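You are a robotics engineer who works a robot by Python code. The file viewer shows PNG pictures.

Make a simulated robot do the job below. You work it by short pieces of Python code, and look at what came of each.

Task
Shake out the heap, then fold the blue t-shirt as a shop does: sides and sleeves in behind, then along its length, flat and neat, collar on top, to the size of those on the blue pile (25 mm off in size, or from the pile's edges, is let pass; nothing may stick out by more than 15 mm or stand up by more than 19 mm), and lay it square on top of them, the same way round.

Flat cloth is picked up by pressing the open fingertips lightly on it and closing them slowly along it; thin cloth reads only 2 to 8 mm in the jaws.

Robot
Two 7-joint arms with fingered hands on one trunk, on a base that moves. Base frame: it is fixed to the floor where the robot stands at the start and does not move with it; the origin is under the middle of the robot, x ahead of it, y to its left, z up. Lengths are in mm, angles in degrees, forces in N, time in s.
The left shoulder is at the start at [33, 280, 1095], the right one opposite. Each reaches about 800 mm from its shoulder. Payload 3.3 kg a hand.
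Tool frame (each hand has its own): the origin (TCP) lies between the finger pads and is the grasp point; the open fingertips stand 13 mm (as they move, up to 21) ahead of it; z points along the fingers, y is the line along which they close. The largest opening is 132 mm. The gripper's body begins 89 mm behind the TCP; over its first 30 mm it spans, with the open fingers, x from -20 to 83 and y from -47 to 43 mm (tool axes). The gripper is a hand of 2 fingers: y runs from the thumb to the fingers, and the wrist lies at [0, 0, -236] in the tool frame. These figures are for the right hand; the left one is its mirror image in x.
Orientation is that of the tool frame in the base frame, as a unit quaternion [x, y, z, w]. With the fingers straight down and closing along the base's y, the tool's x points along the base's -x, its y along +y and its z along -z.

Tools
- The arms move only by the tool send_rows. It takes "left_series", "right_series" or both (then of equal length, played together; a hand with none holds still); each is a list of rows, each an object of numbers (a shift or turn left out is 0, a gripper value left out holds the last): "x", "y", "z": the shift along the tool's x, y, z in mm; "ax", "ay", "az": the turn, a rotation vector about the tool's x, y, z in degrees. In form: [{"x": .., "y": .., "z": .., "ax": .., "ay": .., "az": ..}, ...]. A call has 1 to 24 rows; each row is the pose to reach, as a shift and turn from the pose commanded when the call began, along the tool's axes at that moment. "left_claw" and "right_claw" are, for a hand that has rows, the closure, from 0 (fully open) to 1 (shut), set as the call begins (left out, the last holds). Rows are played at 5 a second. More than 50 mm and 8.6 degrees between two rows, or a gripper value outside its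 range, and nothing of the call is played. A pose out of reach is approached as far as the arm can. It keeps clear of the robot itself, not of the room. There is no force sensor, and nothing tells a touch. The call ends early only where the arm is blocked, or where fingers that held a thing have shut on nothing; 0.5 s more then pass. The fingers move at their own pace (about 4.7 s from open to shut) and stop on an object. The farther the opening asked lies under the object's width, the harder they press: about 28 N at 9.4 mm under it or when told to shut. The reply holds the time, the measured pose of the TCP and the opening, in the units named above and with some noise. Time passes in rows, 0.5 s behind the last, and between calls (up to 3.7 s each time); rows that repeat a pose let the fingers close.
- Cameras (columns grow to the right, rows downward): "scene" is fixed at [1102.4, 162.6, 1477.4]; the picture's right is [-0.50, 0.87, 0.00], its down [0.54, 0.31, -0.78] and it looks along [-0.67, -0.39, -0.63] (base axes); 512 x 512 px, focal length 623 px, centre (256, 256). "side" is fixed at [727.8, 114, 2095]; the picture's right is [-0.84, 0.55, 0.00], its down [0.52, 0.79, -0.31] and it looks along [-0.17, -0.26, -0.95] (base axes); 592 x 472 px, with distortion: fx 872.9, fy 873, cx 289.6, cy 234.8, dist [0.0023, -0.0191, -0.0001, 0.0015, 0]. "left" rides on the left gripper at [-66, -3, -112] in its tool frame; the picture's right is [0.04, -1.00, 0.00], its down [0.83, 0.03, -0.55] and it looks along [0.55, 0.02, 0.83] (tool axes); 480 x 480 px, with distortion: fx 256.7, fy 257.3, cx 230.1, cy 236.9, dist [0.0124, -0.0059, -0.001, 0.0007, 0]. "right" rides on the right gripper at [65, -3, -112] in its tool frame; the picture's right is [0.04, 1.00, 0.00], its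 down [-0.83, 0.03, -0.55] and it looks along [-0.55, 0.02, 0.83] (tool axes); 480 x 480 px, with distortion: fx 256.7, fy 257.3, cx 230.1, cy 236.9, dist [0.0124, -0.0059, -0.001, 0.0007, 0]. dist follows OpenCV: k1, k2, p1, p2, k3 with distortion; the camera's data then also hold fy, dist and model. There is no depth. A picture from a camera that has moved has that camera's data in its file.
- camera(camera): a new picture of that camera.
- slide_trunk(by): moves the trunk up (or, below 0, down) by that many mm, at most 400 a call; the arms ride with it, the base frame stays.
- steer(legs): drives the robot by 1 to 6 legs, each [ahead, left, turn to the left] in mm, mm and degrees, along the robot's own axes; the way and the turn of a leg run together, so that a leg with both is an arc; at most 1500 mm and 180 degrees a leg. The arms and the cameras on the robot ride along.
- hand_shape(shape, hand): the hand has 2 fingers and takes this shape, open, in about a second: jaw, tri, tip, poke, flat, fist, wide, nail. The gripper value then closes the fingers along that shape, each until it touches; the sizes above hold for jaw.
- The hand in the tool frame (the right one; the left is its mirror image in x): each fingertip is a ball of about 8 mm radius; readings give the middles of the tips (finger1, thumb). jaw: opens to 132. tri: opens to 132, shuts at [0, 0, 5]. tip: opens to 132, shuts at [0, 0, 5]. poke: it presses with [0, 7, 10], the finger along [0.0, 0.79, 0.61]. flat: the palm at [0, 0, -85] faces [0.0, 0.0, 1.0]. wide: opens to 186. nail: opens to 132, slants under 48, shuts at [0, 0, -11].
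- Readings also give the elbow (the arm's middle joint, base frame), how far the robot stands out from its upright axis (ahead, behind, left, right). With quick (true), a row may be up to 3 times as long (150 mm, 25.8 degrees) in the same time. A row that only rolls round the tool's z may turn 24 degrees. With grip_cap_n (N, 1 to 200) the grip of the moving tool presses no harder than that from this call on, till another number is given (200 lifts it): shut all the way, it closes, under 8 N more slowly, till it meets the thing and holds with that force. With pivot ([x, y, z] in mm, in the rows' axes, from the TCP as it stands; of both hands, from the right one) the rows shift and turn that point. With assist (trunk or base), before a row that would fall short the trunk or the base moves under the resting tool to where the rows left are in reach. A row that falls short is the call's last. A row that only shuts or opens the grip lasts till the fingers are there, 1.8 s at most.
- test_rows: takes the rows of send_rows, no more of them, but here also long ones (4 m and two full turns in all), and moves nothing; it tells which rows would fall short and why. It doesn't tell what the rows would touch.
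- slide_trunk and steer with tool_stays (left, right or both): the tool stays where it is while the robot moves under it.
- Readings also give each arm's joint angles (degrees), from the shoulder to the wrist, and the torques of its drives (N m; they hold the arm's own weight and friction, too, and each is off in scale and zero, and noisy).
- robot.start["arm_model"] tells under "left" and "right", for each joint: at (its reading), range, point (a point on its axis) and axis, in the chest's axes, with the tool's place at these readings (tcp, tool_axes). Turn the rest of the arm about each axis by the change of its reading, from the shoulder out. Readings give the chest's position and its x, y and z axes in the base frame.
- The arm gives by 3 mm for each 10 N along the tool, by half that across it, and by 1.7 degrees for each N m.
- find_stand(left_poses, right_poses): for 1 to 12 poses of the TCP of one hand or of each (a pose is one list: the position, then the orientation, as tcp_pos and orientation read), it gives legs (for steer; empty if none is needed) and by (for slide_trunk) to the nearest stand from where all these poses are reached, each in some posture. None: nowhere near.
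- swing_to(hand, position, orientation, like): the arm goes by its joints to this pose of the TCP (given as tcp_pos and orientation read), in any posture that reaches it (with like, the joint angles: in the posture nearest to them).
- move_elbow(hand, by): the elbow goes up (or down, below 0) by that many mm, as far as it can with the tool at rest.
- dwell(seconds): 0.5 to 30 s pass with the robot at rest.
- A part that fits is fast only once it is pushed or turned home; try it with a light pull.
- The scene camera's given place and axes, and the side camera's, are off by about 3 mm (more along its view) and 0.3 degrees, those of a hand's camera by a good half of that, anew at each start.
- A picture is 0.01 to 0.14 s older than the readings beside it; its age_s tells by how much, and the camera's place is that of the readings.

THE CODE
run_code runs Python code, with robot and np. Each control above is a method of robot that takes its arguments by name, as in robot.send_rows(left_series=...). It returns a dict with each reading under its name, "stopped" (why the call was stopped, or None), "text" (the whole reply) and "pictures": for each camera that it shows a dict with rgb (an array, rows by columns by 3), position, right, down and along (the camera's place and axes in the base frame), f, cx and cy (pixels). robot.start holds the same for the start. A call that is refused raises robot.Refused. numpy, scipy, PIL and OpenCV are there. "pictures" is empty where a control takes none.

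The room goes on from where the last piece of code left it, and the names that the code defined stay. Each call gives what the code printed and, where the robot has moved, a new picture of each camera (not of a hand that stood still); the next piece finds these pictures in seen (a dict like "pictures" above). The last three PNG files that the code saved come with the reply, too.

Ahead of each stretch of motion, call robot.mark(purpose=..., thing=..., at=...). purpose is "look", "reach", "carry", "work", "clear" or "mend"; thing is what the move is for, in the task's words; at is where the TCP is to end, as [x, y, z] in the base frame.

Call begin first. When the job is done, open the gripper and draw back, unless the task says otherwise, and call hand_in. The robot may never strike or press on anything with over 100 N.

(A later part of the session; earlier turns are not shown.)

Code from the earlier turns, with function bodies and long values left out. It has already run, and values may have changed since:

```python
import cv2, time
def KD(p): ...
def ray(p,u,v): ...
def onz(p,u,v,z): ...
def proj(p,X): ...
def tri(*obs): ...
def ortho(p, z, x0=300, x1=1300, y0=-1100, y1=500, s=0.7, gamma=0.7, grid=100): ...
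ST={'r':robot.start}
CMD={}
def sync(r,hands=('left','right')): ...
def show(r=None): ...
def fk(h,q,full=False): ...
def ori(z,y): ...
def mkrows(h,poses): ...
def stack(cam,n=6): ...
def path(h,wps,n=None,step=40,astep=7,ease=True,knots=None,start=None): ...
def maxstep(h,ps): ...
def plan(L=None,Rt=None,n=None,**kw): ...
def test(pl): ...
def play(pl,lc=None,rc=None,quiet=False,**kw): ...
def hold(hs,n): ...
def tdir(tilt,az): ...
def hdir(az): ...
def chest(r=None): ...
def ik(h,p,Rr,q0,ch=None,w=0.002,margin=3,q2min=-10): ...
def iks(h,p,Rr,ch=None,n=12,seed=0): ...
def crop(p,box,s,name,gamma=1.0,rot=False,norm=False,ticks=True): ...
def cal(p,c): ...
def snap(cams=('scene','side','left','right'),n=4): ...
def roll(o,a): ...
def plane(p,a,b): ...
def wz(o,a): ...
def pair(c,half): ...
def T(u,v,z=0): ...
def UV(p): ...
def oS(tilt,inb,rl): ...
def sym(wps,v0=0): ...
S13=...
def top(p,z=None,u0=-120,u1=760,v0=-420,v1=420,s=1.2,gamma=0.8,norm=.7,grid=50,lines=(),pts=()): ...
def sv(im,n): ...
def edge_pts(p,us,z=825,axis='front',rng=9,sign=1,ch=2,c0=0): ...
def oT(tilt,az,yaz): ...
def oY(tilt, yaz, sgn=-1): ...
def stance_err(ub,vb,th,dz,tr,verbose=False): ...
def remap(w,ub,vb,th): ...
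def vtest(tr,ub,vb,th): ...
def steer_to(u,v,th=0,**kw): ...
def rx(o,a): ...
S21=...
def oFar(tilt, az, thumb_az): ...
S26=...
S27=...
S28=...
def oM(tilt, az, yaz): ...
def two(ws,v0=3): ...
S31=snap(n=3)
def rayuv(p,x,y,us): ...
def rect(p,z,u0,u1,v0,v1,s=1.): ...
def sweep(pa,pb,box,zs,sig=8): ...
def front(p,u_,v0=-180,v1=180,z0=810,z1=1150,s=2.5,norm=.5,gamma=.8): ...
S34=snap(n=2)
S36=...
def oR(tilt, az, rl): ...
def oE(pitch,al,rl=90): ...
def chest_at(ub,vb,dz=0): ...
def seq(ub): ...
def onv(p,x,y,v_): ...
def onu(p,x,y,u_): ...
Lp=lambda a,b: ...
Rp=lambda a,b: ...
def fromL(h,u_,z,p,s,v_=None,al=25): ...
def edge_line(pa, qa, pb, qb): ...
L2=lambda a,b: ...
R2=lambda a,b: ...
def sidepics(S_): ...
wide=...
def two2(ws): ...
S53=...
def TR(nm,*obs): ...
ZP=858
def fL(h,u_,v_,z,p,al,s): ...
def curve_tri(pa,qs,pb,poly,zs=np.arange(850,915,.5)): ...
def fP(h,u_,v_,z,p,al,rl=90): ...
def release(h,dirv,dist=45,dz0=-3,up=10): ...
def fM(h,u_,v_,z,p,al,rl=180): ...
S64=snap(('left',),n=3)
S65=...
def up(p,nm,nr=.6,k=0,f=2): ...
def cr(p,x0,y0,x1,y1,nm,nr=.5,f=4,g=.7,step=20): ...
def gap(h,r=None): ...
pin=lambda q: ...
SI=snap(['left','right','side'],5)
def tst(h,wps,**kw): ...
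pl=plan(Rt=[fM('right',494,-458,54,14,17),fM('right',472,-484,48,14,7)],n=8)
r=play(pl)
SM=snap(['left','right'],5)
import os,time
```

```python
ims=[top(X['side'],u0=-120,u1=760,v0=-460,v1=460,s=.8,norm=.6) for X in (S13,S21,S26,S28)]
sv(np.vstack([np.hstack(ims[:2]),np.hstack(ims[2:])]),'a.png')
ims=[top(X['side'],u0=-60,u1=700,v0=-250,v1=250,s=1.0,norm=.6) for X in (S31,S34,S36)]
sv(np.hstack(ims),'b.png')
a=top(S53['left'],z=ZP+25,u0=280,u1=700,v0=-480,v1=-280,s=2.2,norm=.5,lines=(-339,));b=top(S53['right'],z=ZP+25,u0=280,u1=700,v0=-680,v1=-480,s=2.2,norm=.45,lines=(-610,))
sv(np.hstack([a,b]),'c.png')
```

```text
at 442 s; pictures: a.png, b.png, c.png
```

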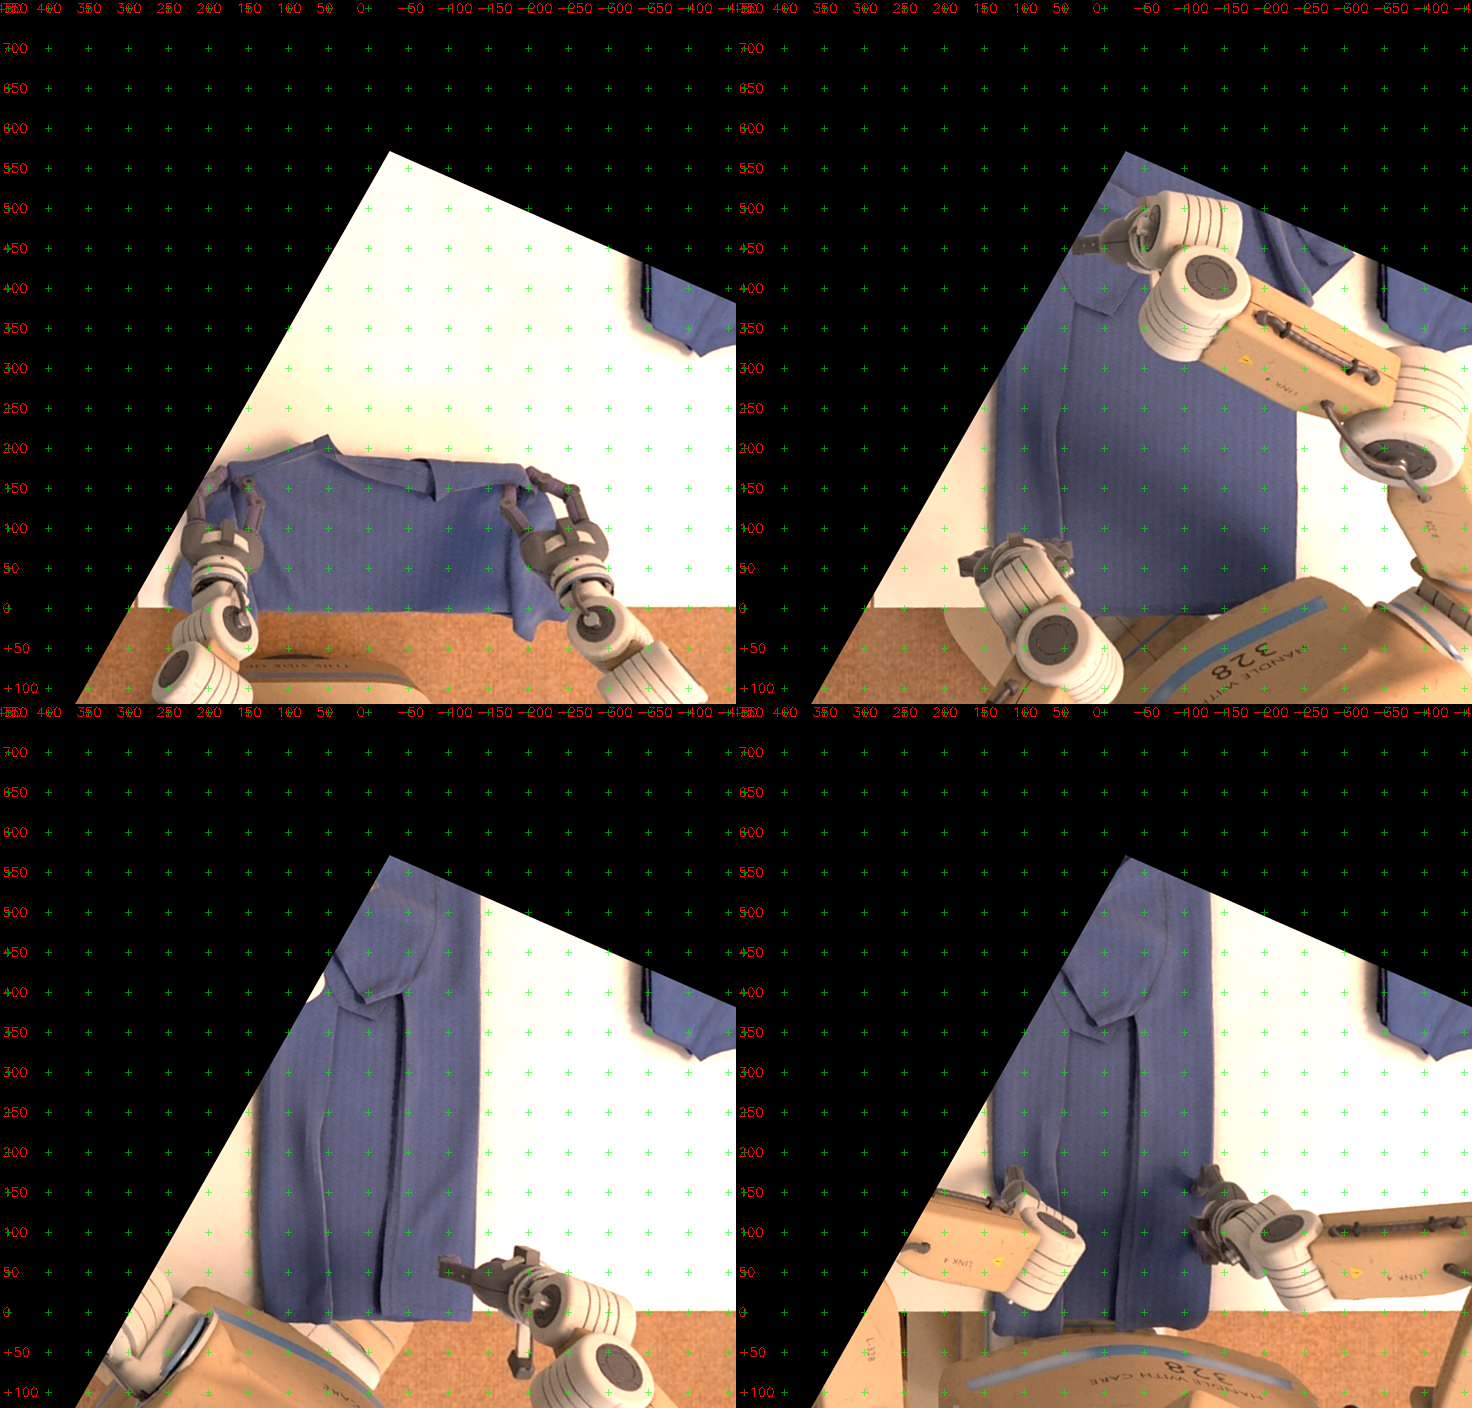

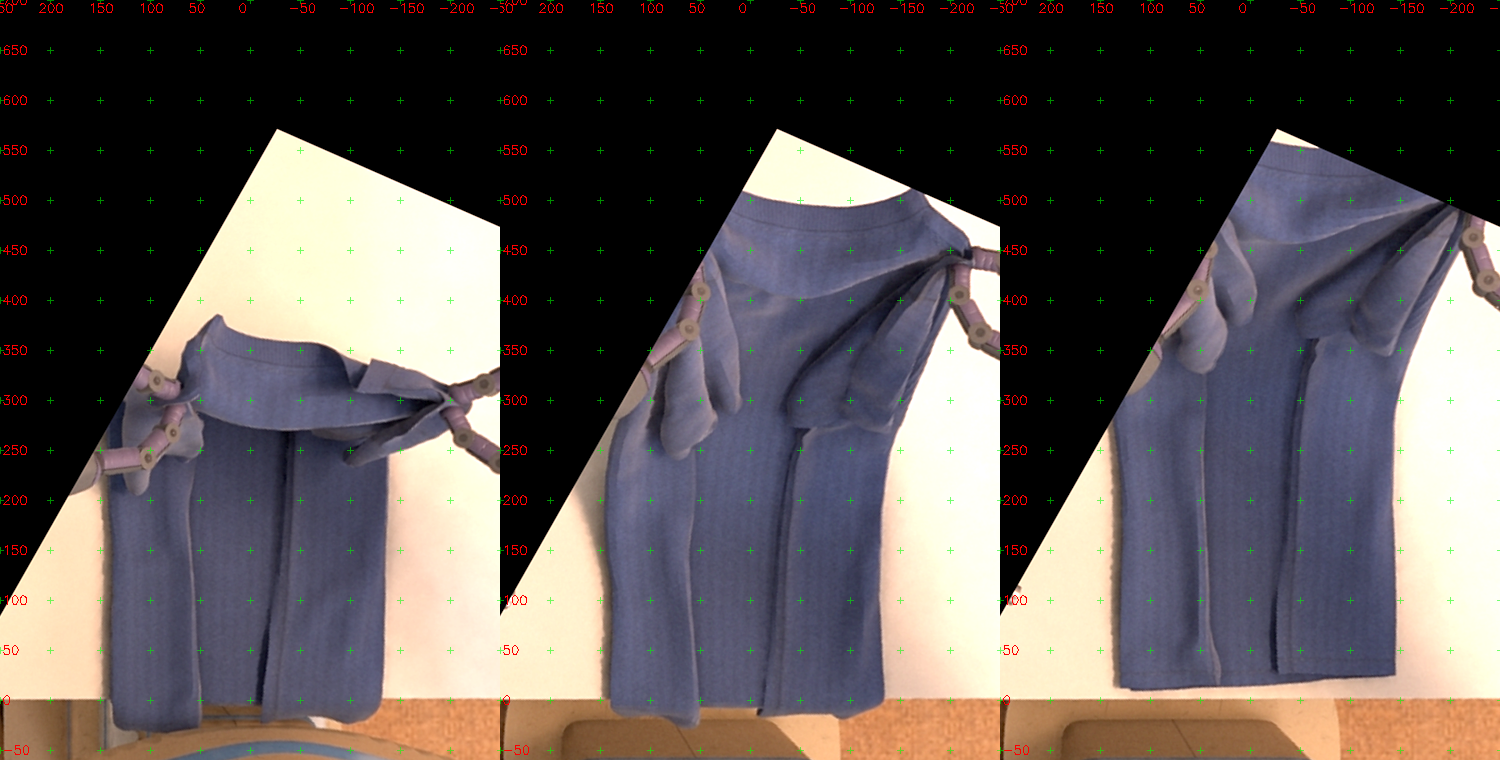

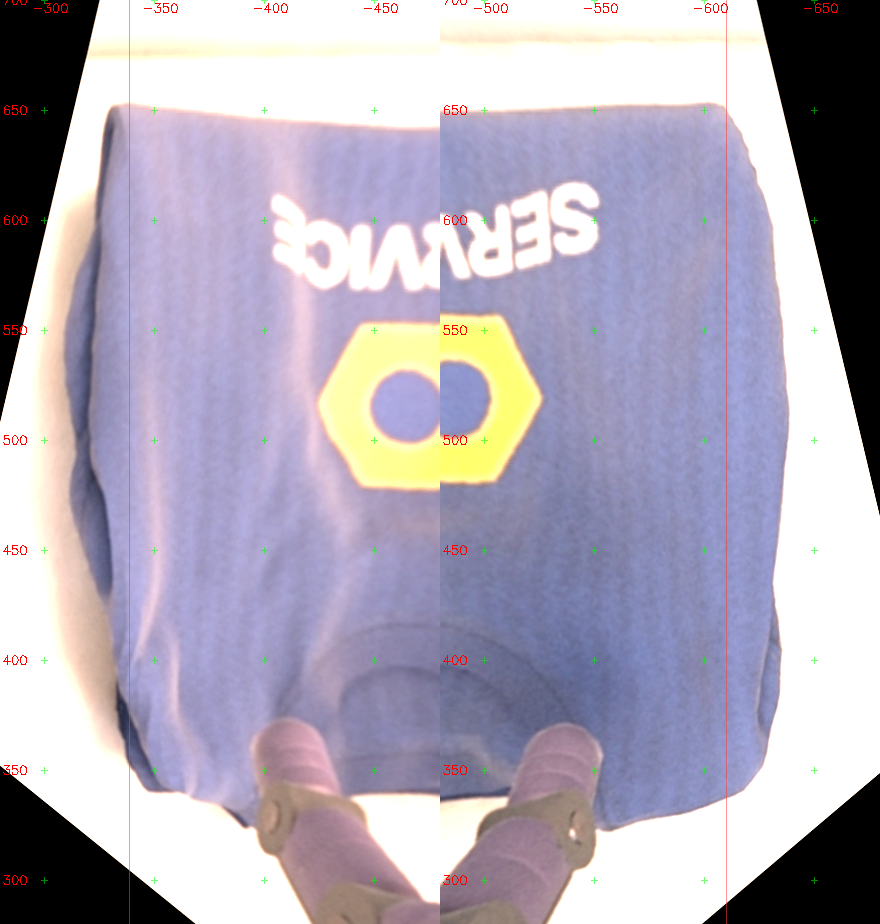

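```python
ims=[top(X,u0=250,u1=720,v0=-220,v1=220,s=1.6,norm=.5) for X in (S21['right'],S26['left'])]
sv(np.hstack(ims),'a.png')
ims=[top(X,u0=250,u1=720,v0=-220,v1=220,s=1.6,norm=.6) for X in (S28['scene'],S27['left'])]
sv(np.hstack(ims),'b.png')
a=np.rot90(S65['right']['rgb'],-1);b=S64['left']['rgb']
sv((255*np.clip(cv2.resize(np.hstack([a,b]),None,fx=1.6,fy=1.6)/255/.5,0,1)**.75).astype(np.uint8),'c.png')
```

```text
at 442 s; pictures: a.png, b.png, c.png
```

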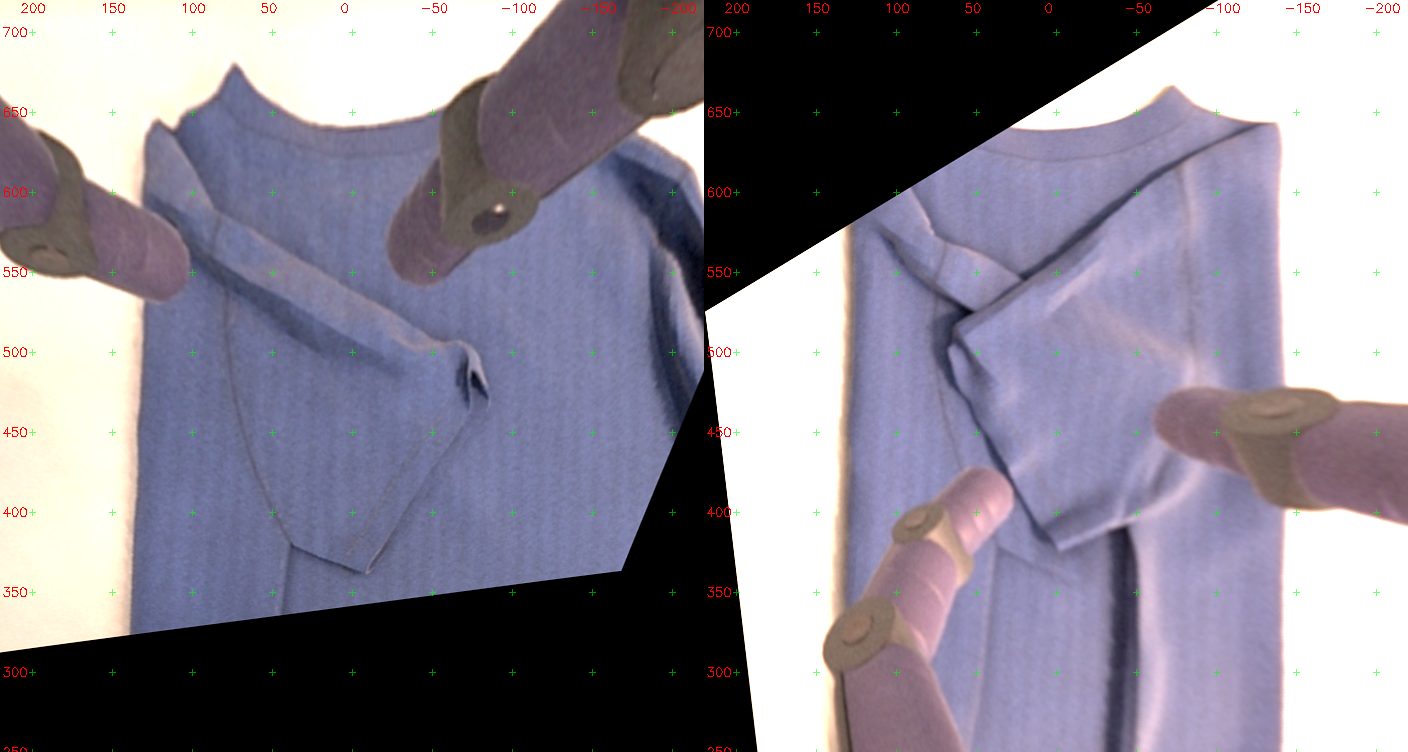

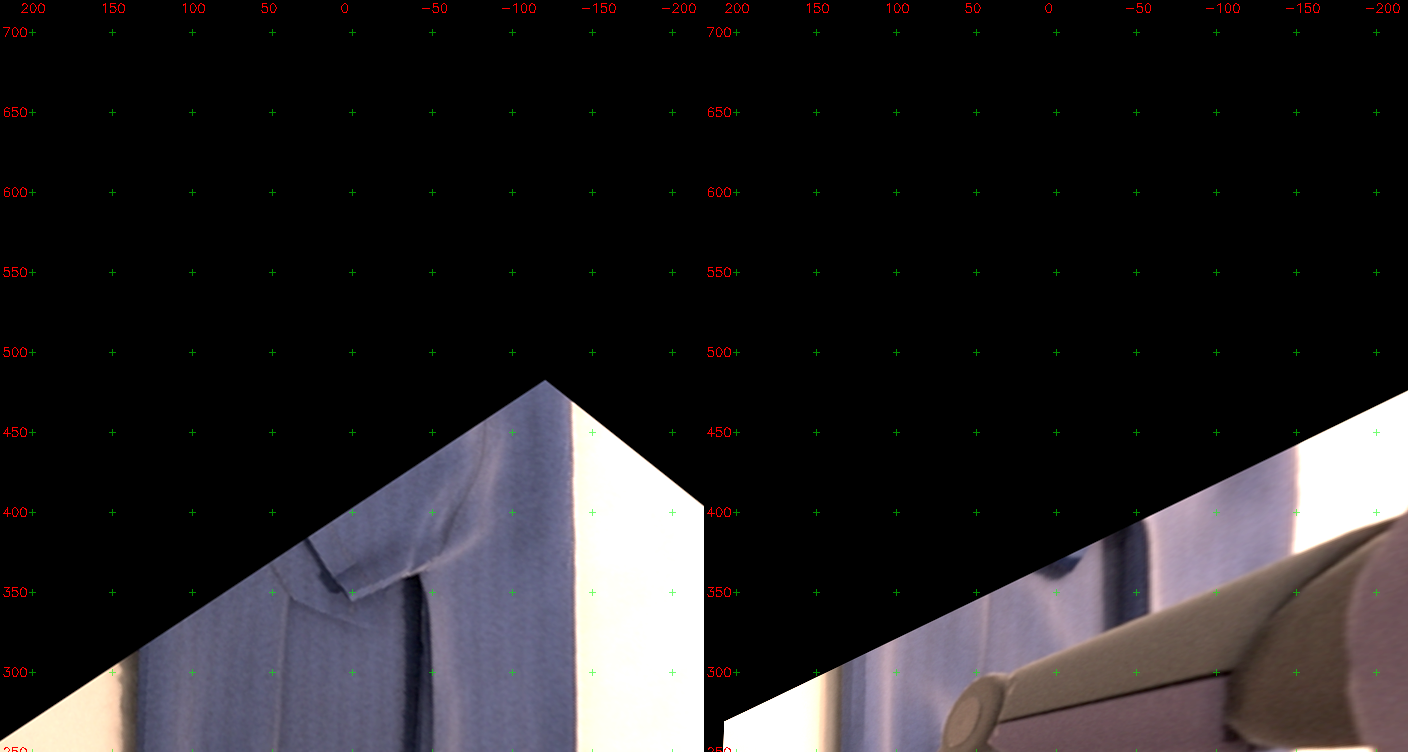

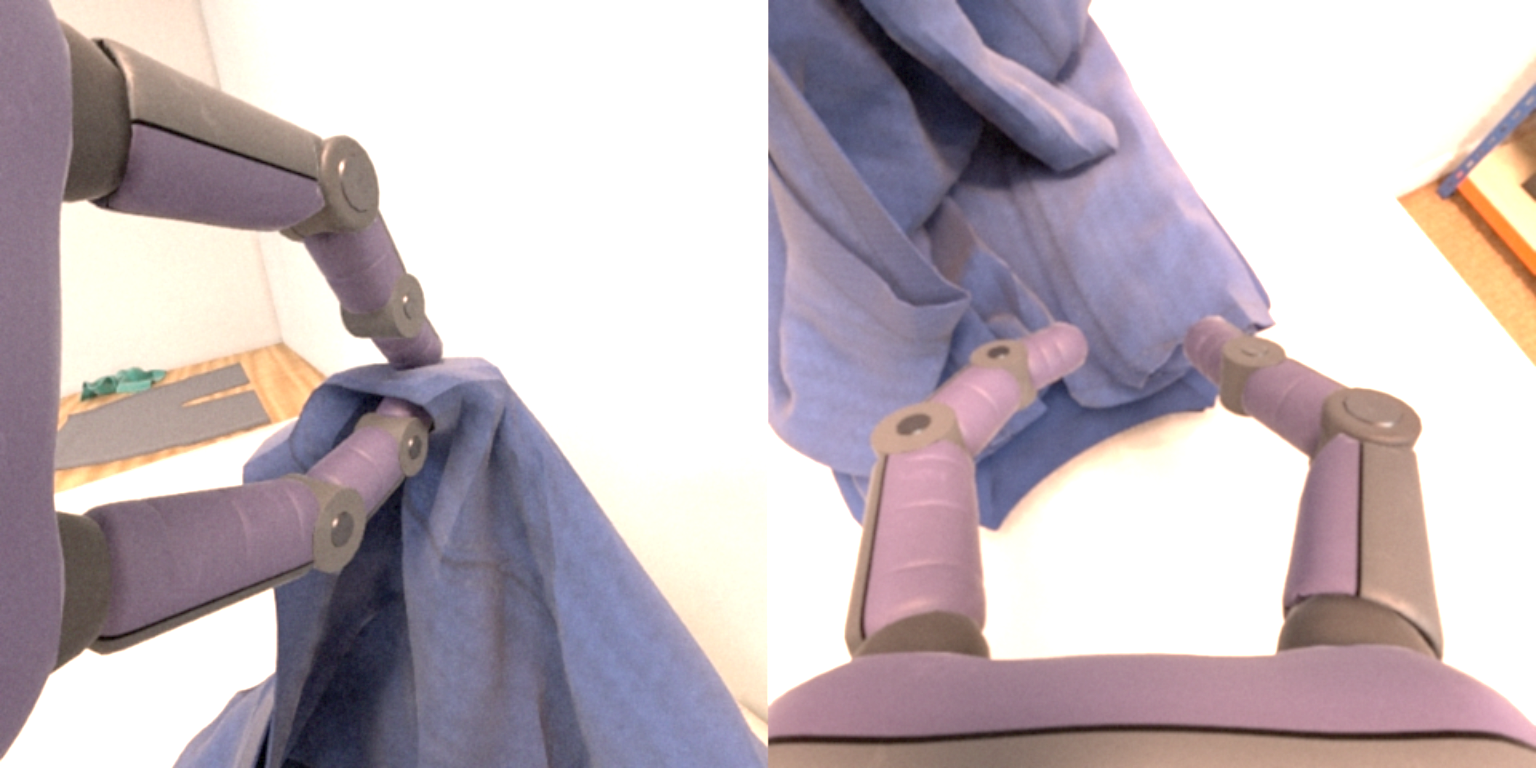

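```python
rows=path('right',[fM('right',476,-487,42,14,7)],n=3)
rows+=[rows[-1]]*2
rows+=path('right',[fM('right',440,-484,50,16,9),fM('right',425,-450,52,18,10),fM('right',440,-412,42,19,10)],start=rows[-1],n=11)
Lr=path('left',[fP('left',480,-506,210,22,32)],n=5);Lr+=[Lr[-1]]*(len(rows)-5)
r=test({'left':Lr,'right':rows});assert 'every row' in r['text'],r['text']
robot.mark(purpose='mend',thing='blue t-shirt sleeve',at=[float(x) for x in rows[-1][0]])
r=play({'left':Lr,'right':rows},rc=0.76);gap('left')
SN=snap(['left','right'],5)
wide(SN);up(SN['right'],'b.png',.45);print(UV(SN['right']['position']))
```

```text
TEST 16 rows: every row is in reach
left fingertips at the last pose, as now bent (base frame): [[909.0, -644.0, 1061.0], [911.0, -646.0, 1072.0]]
right fingertips at the last pose, as now bent (base frame): [[880.0, -558.0, 899.0], [878.0, -542.0, 899.0]]
t 446.8 stopped None base [253.1, -557.3, -3.2] chest [271.7, -559.1, 1097.6] [0.9962, -0.056, -0.0662]
  left [906.8, -641.9, 1069.4] z [ 0.75 -0.54 -0.38] y [-0.3   0.22 -0.93] w 0.0 q [117.5, 3.9, -109.3, 70.1, -27.4, -14.7, -51.0] elb [572.0, -302.0, 1208.0]
  right [872.9, -550.9, 900.3] z [ 0.94  0.1  -0.33] y [ 0.11 -0.99  0.  ] w 31.0 q [92.1, -5.8, -105.1, 73.8, -34.5, -61.2, -133.6] elb [560.0, -799.0, 1083.0]
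  err left [ 1.   0.  -0.8] 0.1
  err right [ 1.3 -1.6 -1.3] 0.2
left_fingertips [[0.1, 7.7, 6.0], [-0.3, -4.0, 3.8]]
[ 354.04106673 -424.30685013  998.6       ]
at 454 s; pictures: scene, right, left, side, a.png, b.png
```

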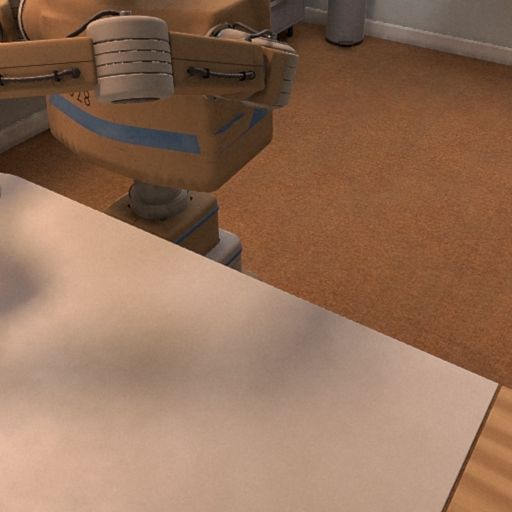

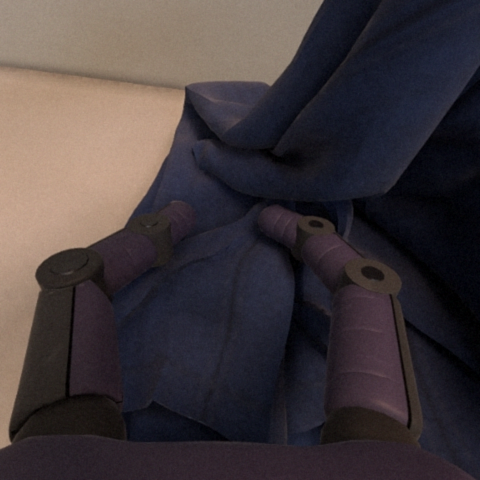

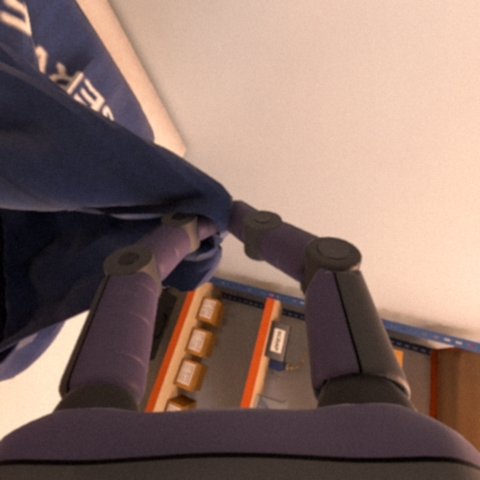

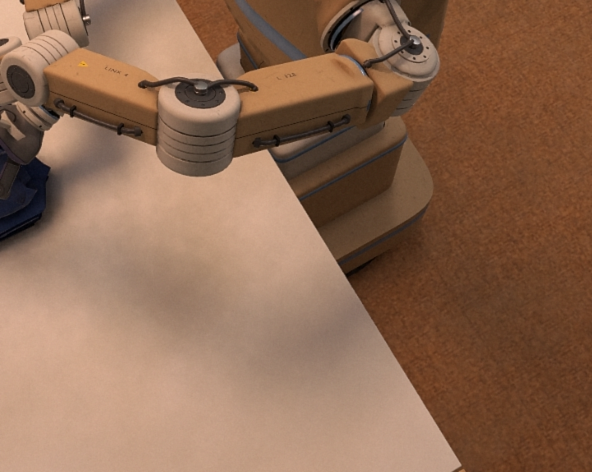

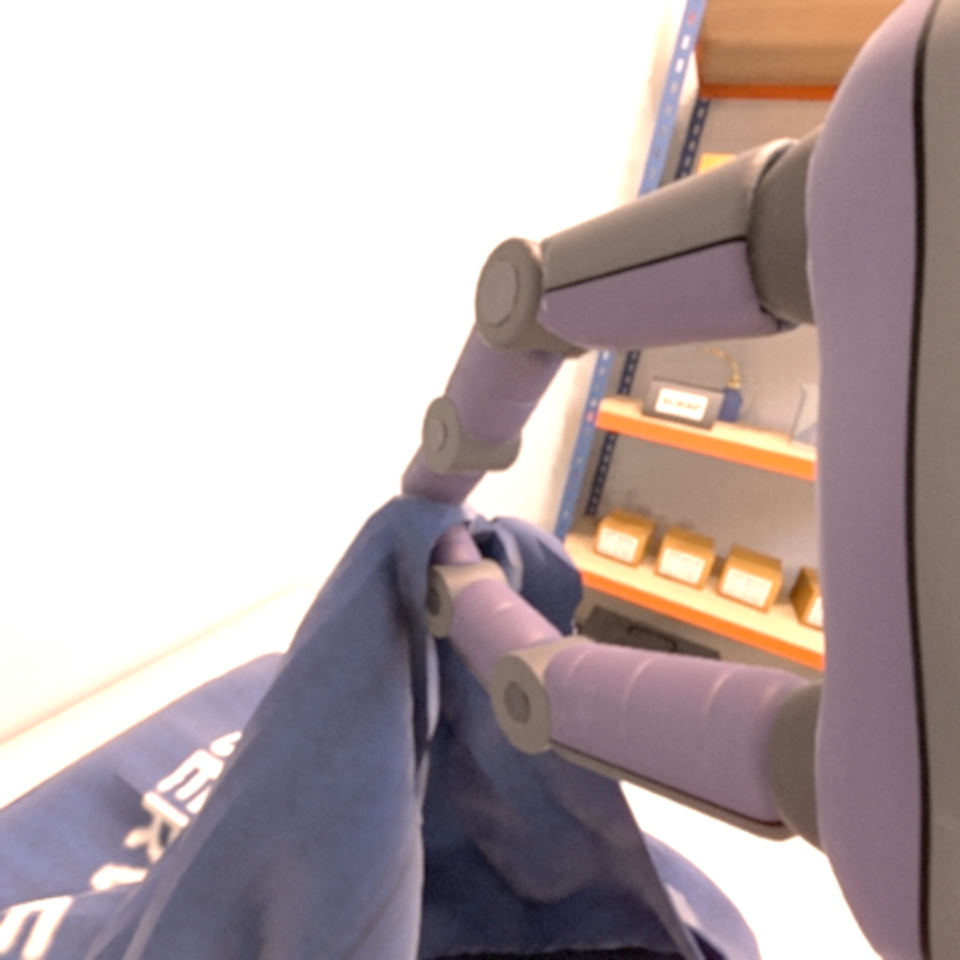

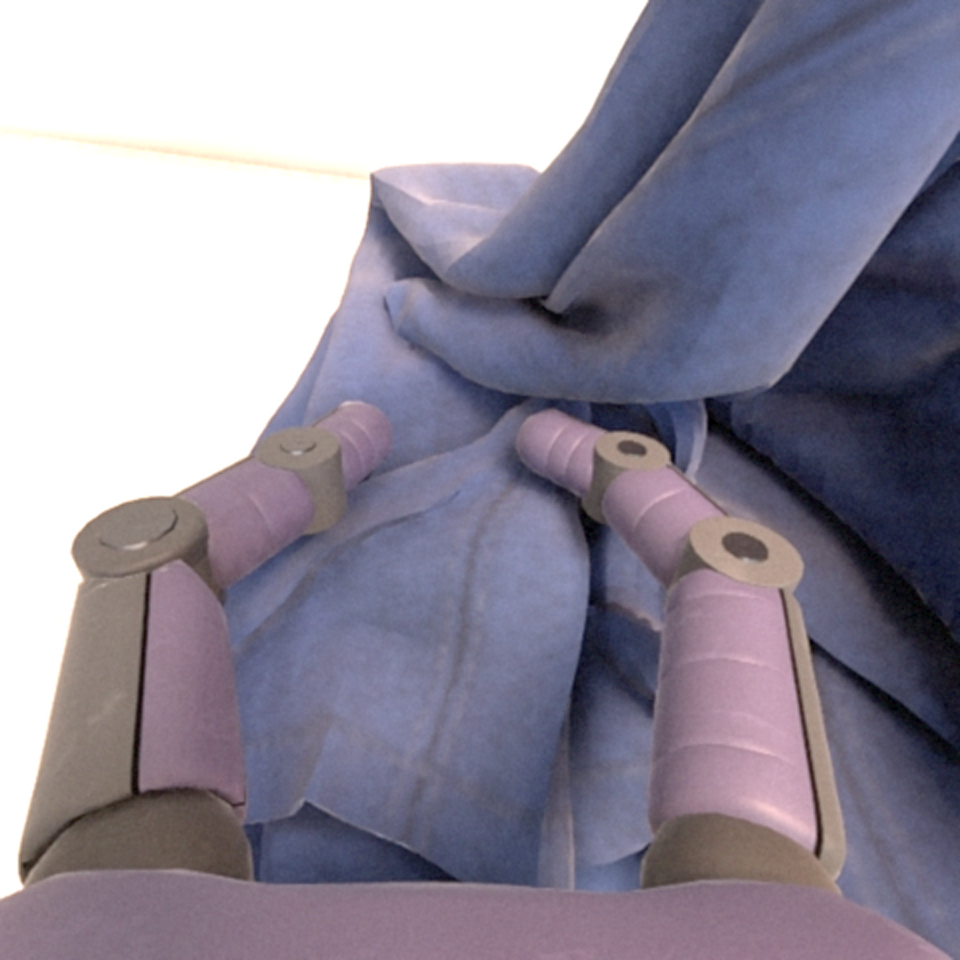

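```python
SN=snap(['left','right'],10)
cr(SN['right'],170,60,420,240,'a.png',.3,5,g=.9)
for nm,a,b in [('F_L',(186,88),(93,117)),('cuff',(194,152),(87,182)),('cuff2',(199,166),(89,197)),('notch',(277,156),(160,178)),('sidefold',(224,137),(96,158))]:
    TR(nm,(SN['right'],*a),(SM['right'],*b))
for nm,q in [('footR',(385,193)),('footM',(300,200)),('foot2',(240,188)),('far',(255,83))]:
    print(nm,[(z,UV(onz(SN['right'],*q,ZP+z)).round(0)[:2].tolist()) for z in (15,25,35,45)])
```

```text
F_L [ 598. -340.   32.] [0.5, 0.5]
cuff [ 524. -368.   18.] [0.1, 0.1]
cuff2 [ 510. -375.   16.] [0.1, 0.1]
notch [ 511. -432.   36.] [2.1, 2.1]
sidefold [ 506. -395.   49.] [2.7, 2.7]
footR [(15, [513.0, -514.0]), (25, [501.0, -507.0]), (35, [488.0, -500.0]), (45, [475.0, -493.0])]
footM [(15, [492.0, -453.0]), (25, [481.0, -451.0]), (35, [470.0, -449.0]), (45, [459.0, -446.0])]
foot2 [(15, [494.0, -410.0]), (25, [483.0, -411.0]), (35, [472.0, -412.0]), (45, [461.0, -413.0])]
far [(15, [670.0, -398.0]), (25, [645.0, -400.0]), (35, [620.0, -402.0]), (45, [594.0, -404.0])]
at 473 s; pictures: a.png
```

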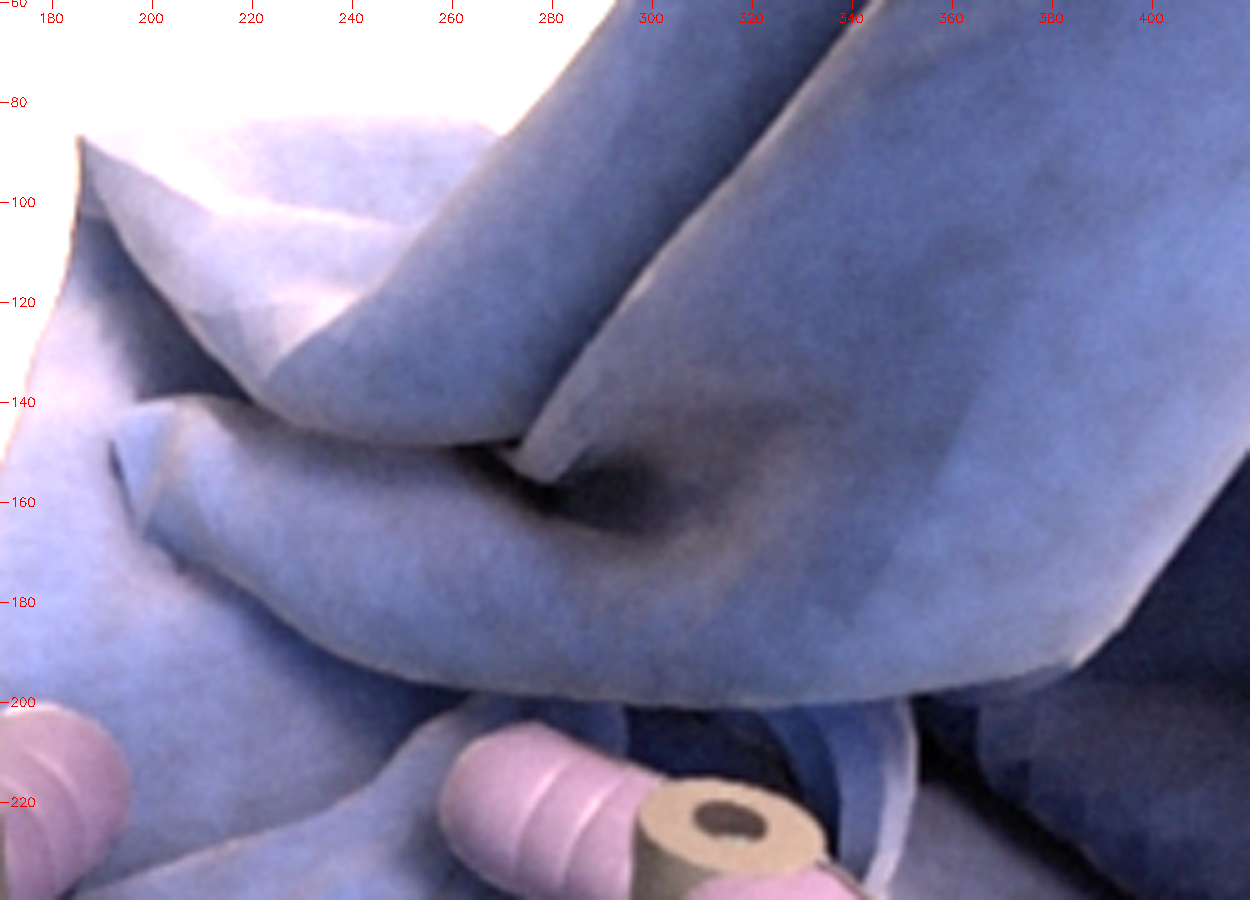

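```python
pl=plan(Rt=[fM('right',480,-392,36,22,16)],n=5)
r=test(pl);assert 'every row' in r['text']
robot.mark(purpose='mend',thing='blue t-shirt sleeve',at=[float(x) for x in pl['right'][-1][0]])
r=play(pl);gap('left')
SO=snap(['right'],6)
up(SO['right'],'b.png',.45);print(UV(SO['right']['position']))
cr(SO['right'],140,70,390,250,'a.png',.33,5,g=.9)
```

```text
TEST 5 rows: every row is in reach
right fingertips at the last pose, as now bent (base frame): [[924.0, -555.0, 893.0], [914.0, -508.0, 893.0]]
t 478.8 stopped None base [253.1, -557.3, -3.2] chest [271.8, -559.1, 1097.6] [0.9962, -0.056, -0.0663]
  left [906.7, -642.0, 1069.4] z [ 0.75 -0.54 -0.37] y [-0.3   0.22 -0.93] w 0.0 q [117.5, 3.9, -109.3, 70.1, -27.4, -14.7, -51.0] elb [572.0, -302.0, 1208.0]
  right [914.6, -533.4, 895.5] z [ 0.91  0.2  -0.37] y [ 0.21 -0.98 -0.  ] w 31.0 q [93.7, -9.2, -110.6, 59.4, -25.0, -42.6, -140.6] elb [557.0, -783.0, 1088.0]
  err right [ 1.7 -1.  -0.4] 0.3
left_fingertips [[0.1, 7.7, 6.0], [-0.3, -4.0, 3.8]]
[ 400.82532584 -413.03032388  997.51666667]
at 480 s; pictures: scene, right, side, b.png, a.png
```

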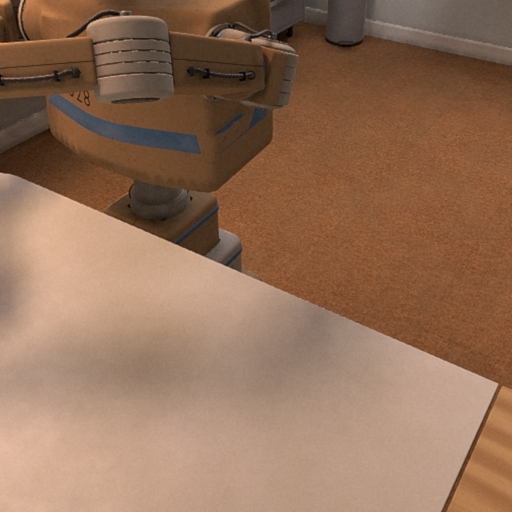

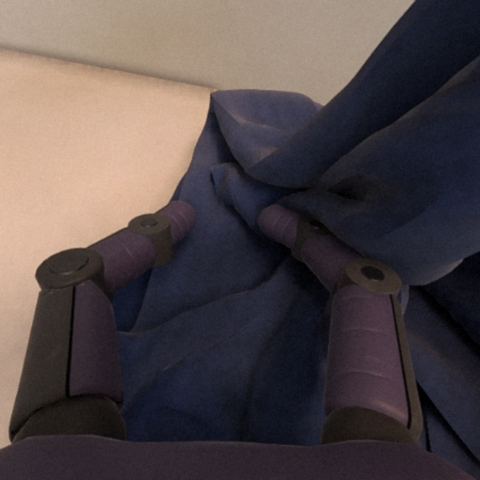

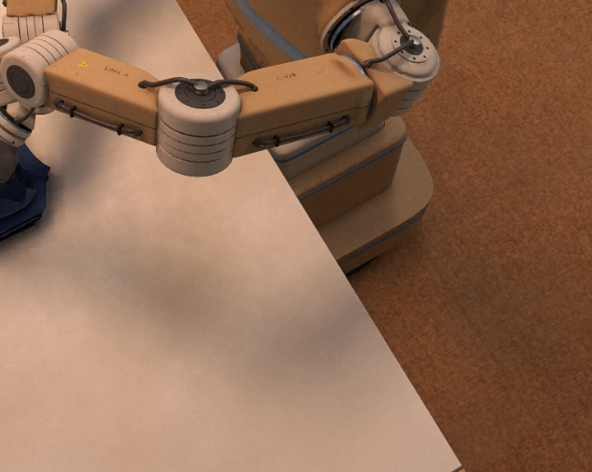

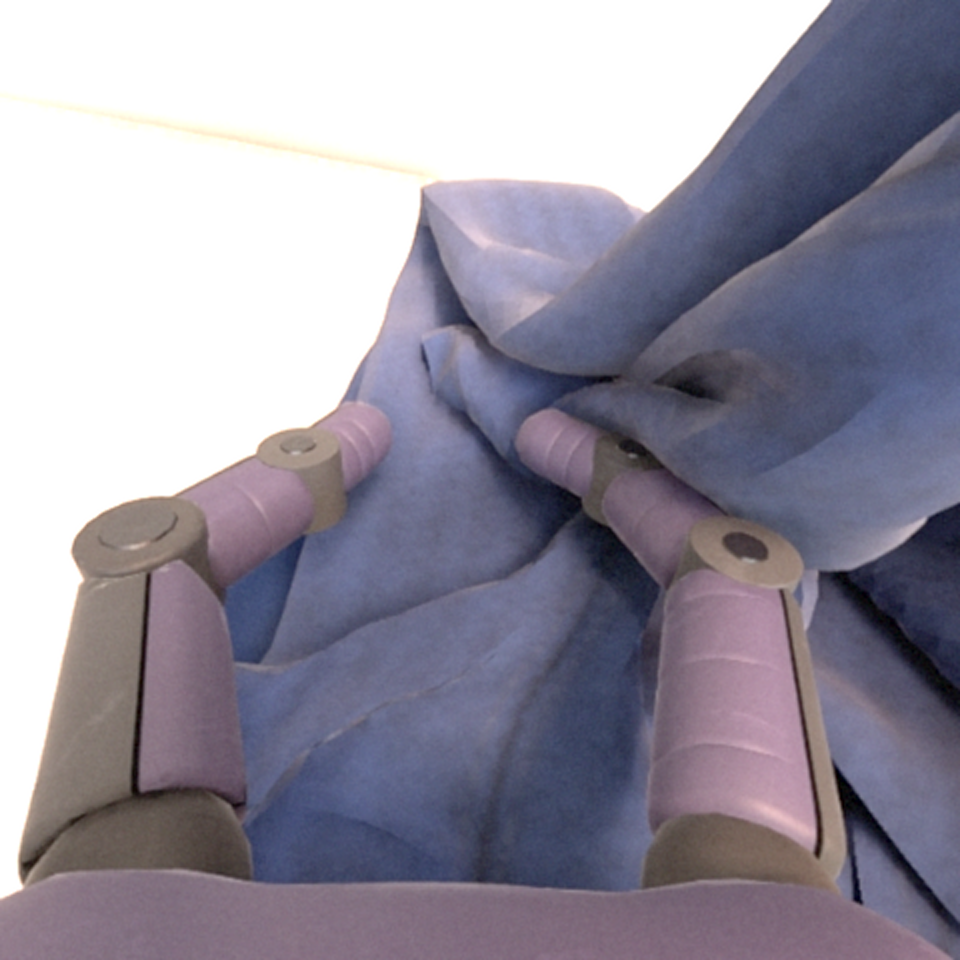

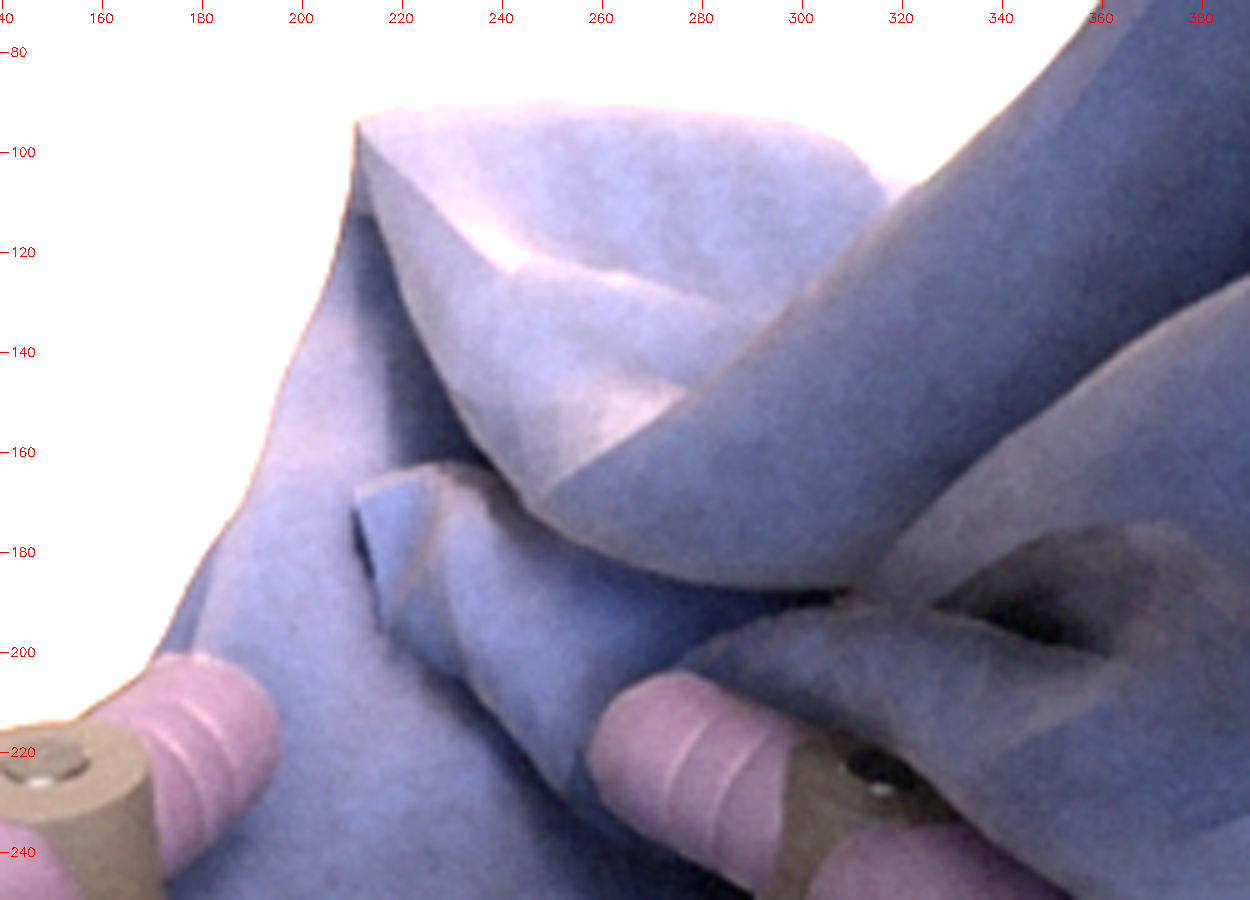

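```python
TR('tip',(SO['right'],211,168),(SN['right'],192,148));TR('tip2',(SO['right'],217,197),(SN['right'],199,166))
rows=path('right',[fM('right',498,-381,27,23,16),fM('right',513,-378,24,24,16)],n=5)
r=test({'right':rows});assert 'every row' in r['text']
robot.mark(purpose='mend',thing='blue t-shirt sleeve',at=[float(x) for x in rows[-1][0]])
r=play({'right':rows})
SO2=snap(['right'],4)
cr(SO2['right'],120,110,370,290,'a.png',.33,5,g=.9)
```

```text
tip [ 552. -356.    2.] [0.4, 0.4]
tip2 [ 513. -374.   14.] [0.1, 0.1]
TEST 5 rows: every row is in reach
right fingertips at the last pose, as now bent (base frame): [[958.0, -543.0, 881.0], [947.0, -496.0, 881.0]]
t 482.4 stopped None base [253.1, -557.3, -3.2] chest [271.8, -558.8, 1097.2] [0.9962, -0.056, -0.0664]
  left [906.8, -641.7, 1069.4] z [ 0.75 -0.54 -0.38] y [-0.3   0.22 -0.93] w 0.0 q [117.6, 3.9, -109.2, 70.1, -27.5, -14.6, -51.0] elb [572.0, -302.0, 1208.0]
  right [948.6, -520.3, 883.3] z [ 0.89  0.19 -0.41] y [ 0.21 -0.98 -0.  ] w 31.0 q [84.2, -17.2, -97.0, 34.1, -18.0, -33.5, -165.2] elb [542.0, -742.0, 1050.0]
  err right [ 1.8  0.1 -0.7] 0.2
at 482 s; pictures: scene, right, side, a.png
```

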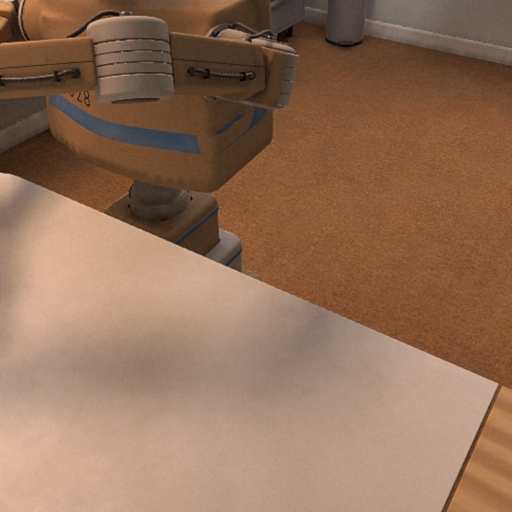

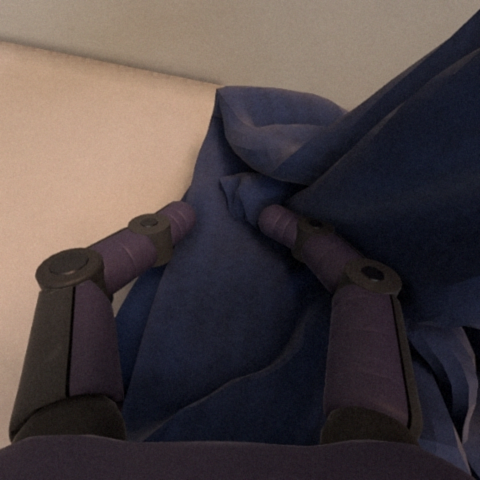

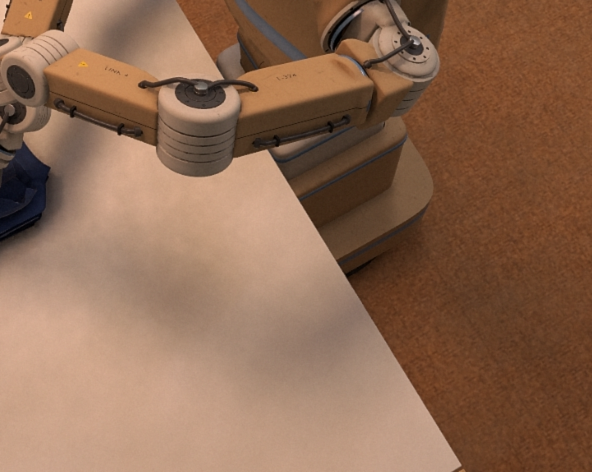

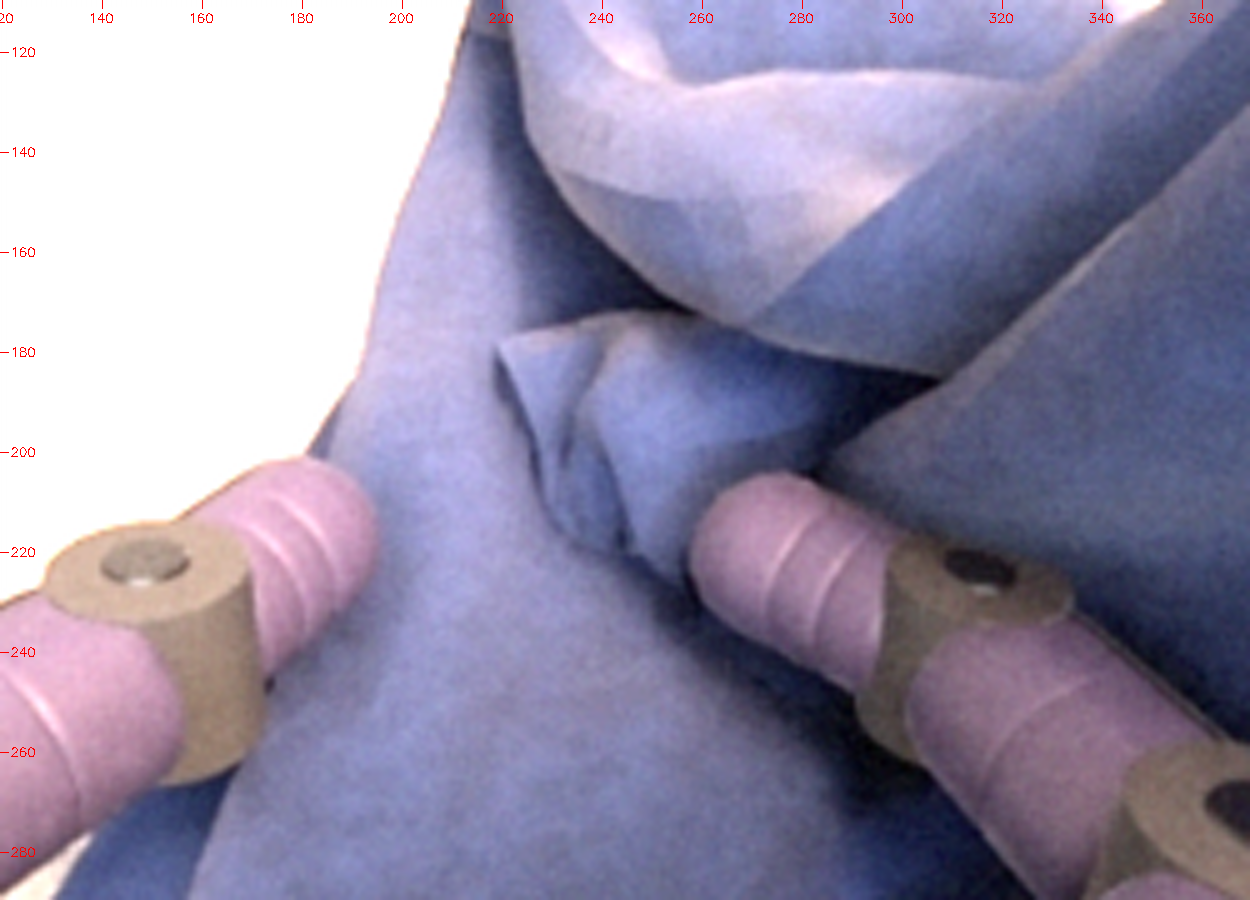

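```python
robot.mark(purpose='mend',thing='blue t-shirt sleeve',at=[float(x) for x in CMD['right'][0]])
r=steer_to(-139,-460,0.4,tool_stays='both')
print(ST['r']['text'][:300]);gap('left')
SO3=snap(['right'],4)
cr(SO3['right'],120,110,370,290,'a.png',.33,5,g=.9)
for q in [(219,180),(232,215),(245,175),(256,225)]: print(q,[(z,UV(onz(SO3['right'],*q,ZP+z)).round(0)[:2].tolist()) for z in (12,20,28)])
print(UV(CMD['left'][0]),UV(CMD['right'][0]))
```

```text
leg [42.4 -0.7  0. ]
base uv [-137. -464.] 0.2
t: 484.2
left_tcp_pos: [907.8, -642.0, 1069.8]
left_orientation: [-0.379, 0.738, -0.497, 0.256]
left_grip_width: 0.0
left_shape: jaw
left_fingertips: [[0.1, 7.7, 6.0], [-0.3, -4.0, 3.8]]
left_joint angles: [121.1, 7.4, -108.5, 83.9, -31.1, -21.9, -44.4]
left_joint torques: [14.55, 1.43, 5.72, -2.84,
left_fingertips [[0.1, 7.7, 6.0], [-0.3, -4.0, 3.8]]
(219, 180) [(12, [549.0, -361.0]), (20, [541.0, -363.0]), (28, [534.0, -366.0])]
(232, 215) [(12, [525.0, -376.0]), (20, [519.0, -378.0]), (28, [513.0, -379.0])]
(245, 175) [(12, [559.0, -375.0]), (20, [550.0, -377.0]), (28, [542.0, -378.0])]
(256, 225) [(12, [523.0, -391.0]), (20, [517.0, -392.0]), (28, [511.0, -392.0])]
[ 477.32684519 -503.02099644 1069.8       ] [ 509.88126207 -380.23459678  883.7       ]
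at 484 s; pictures: scene, side, a.png
```

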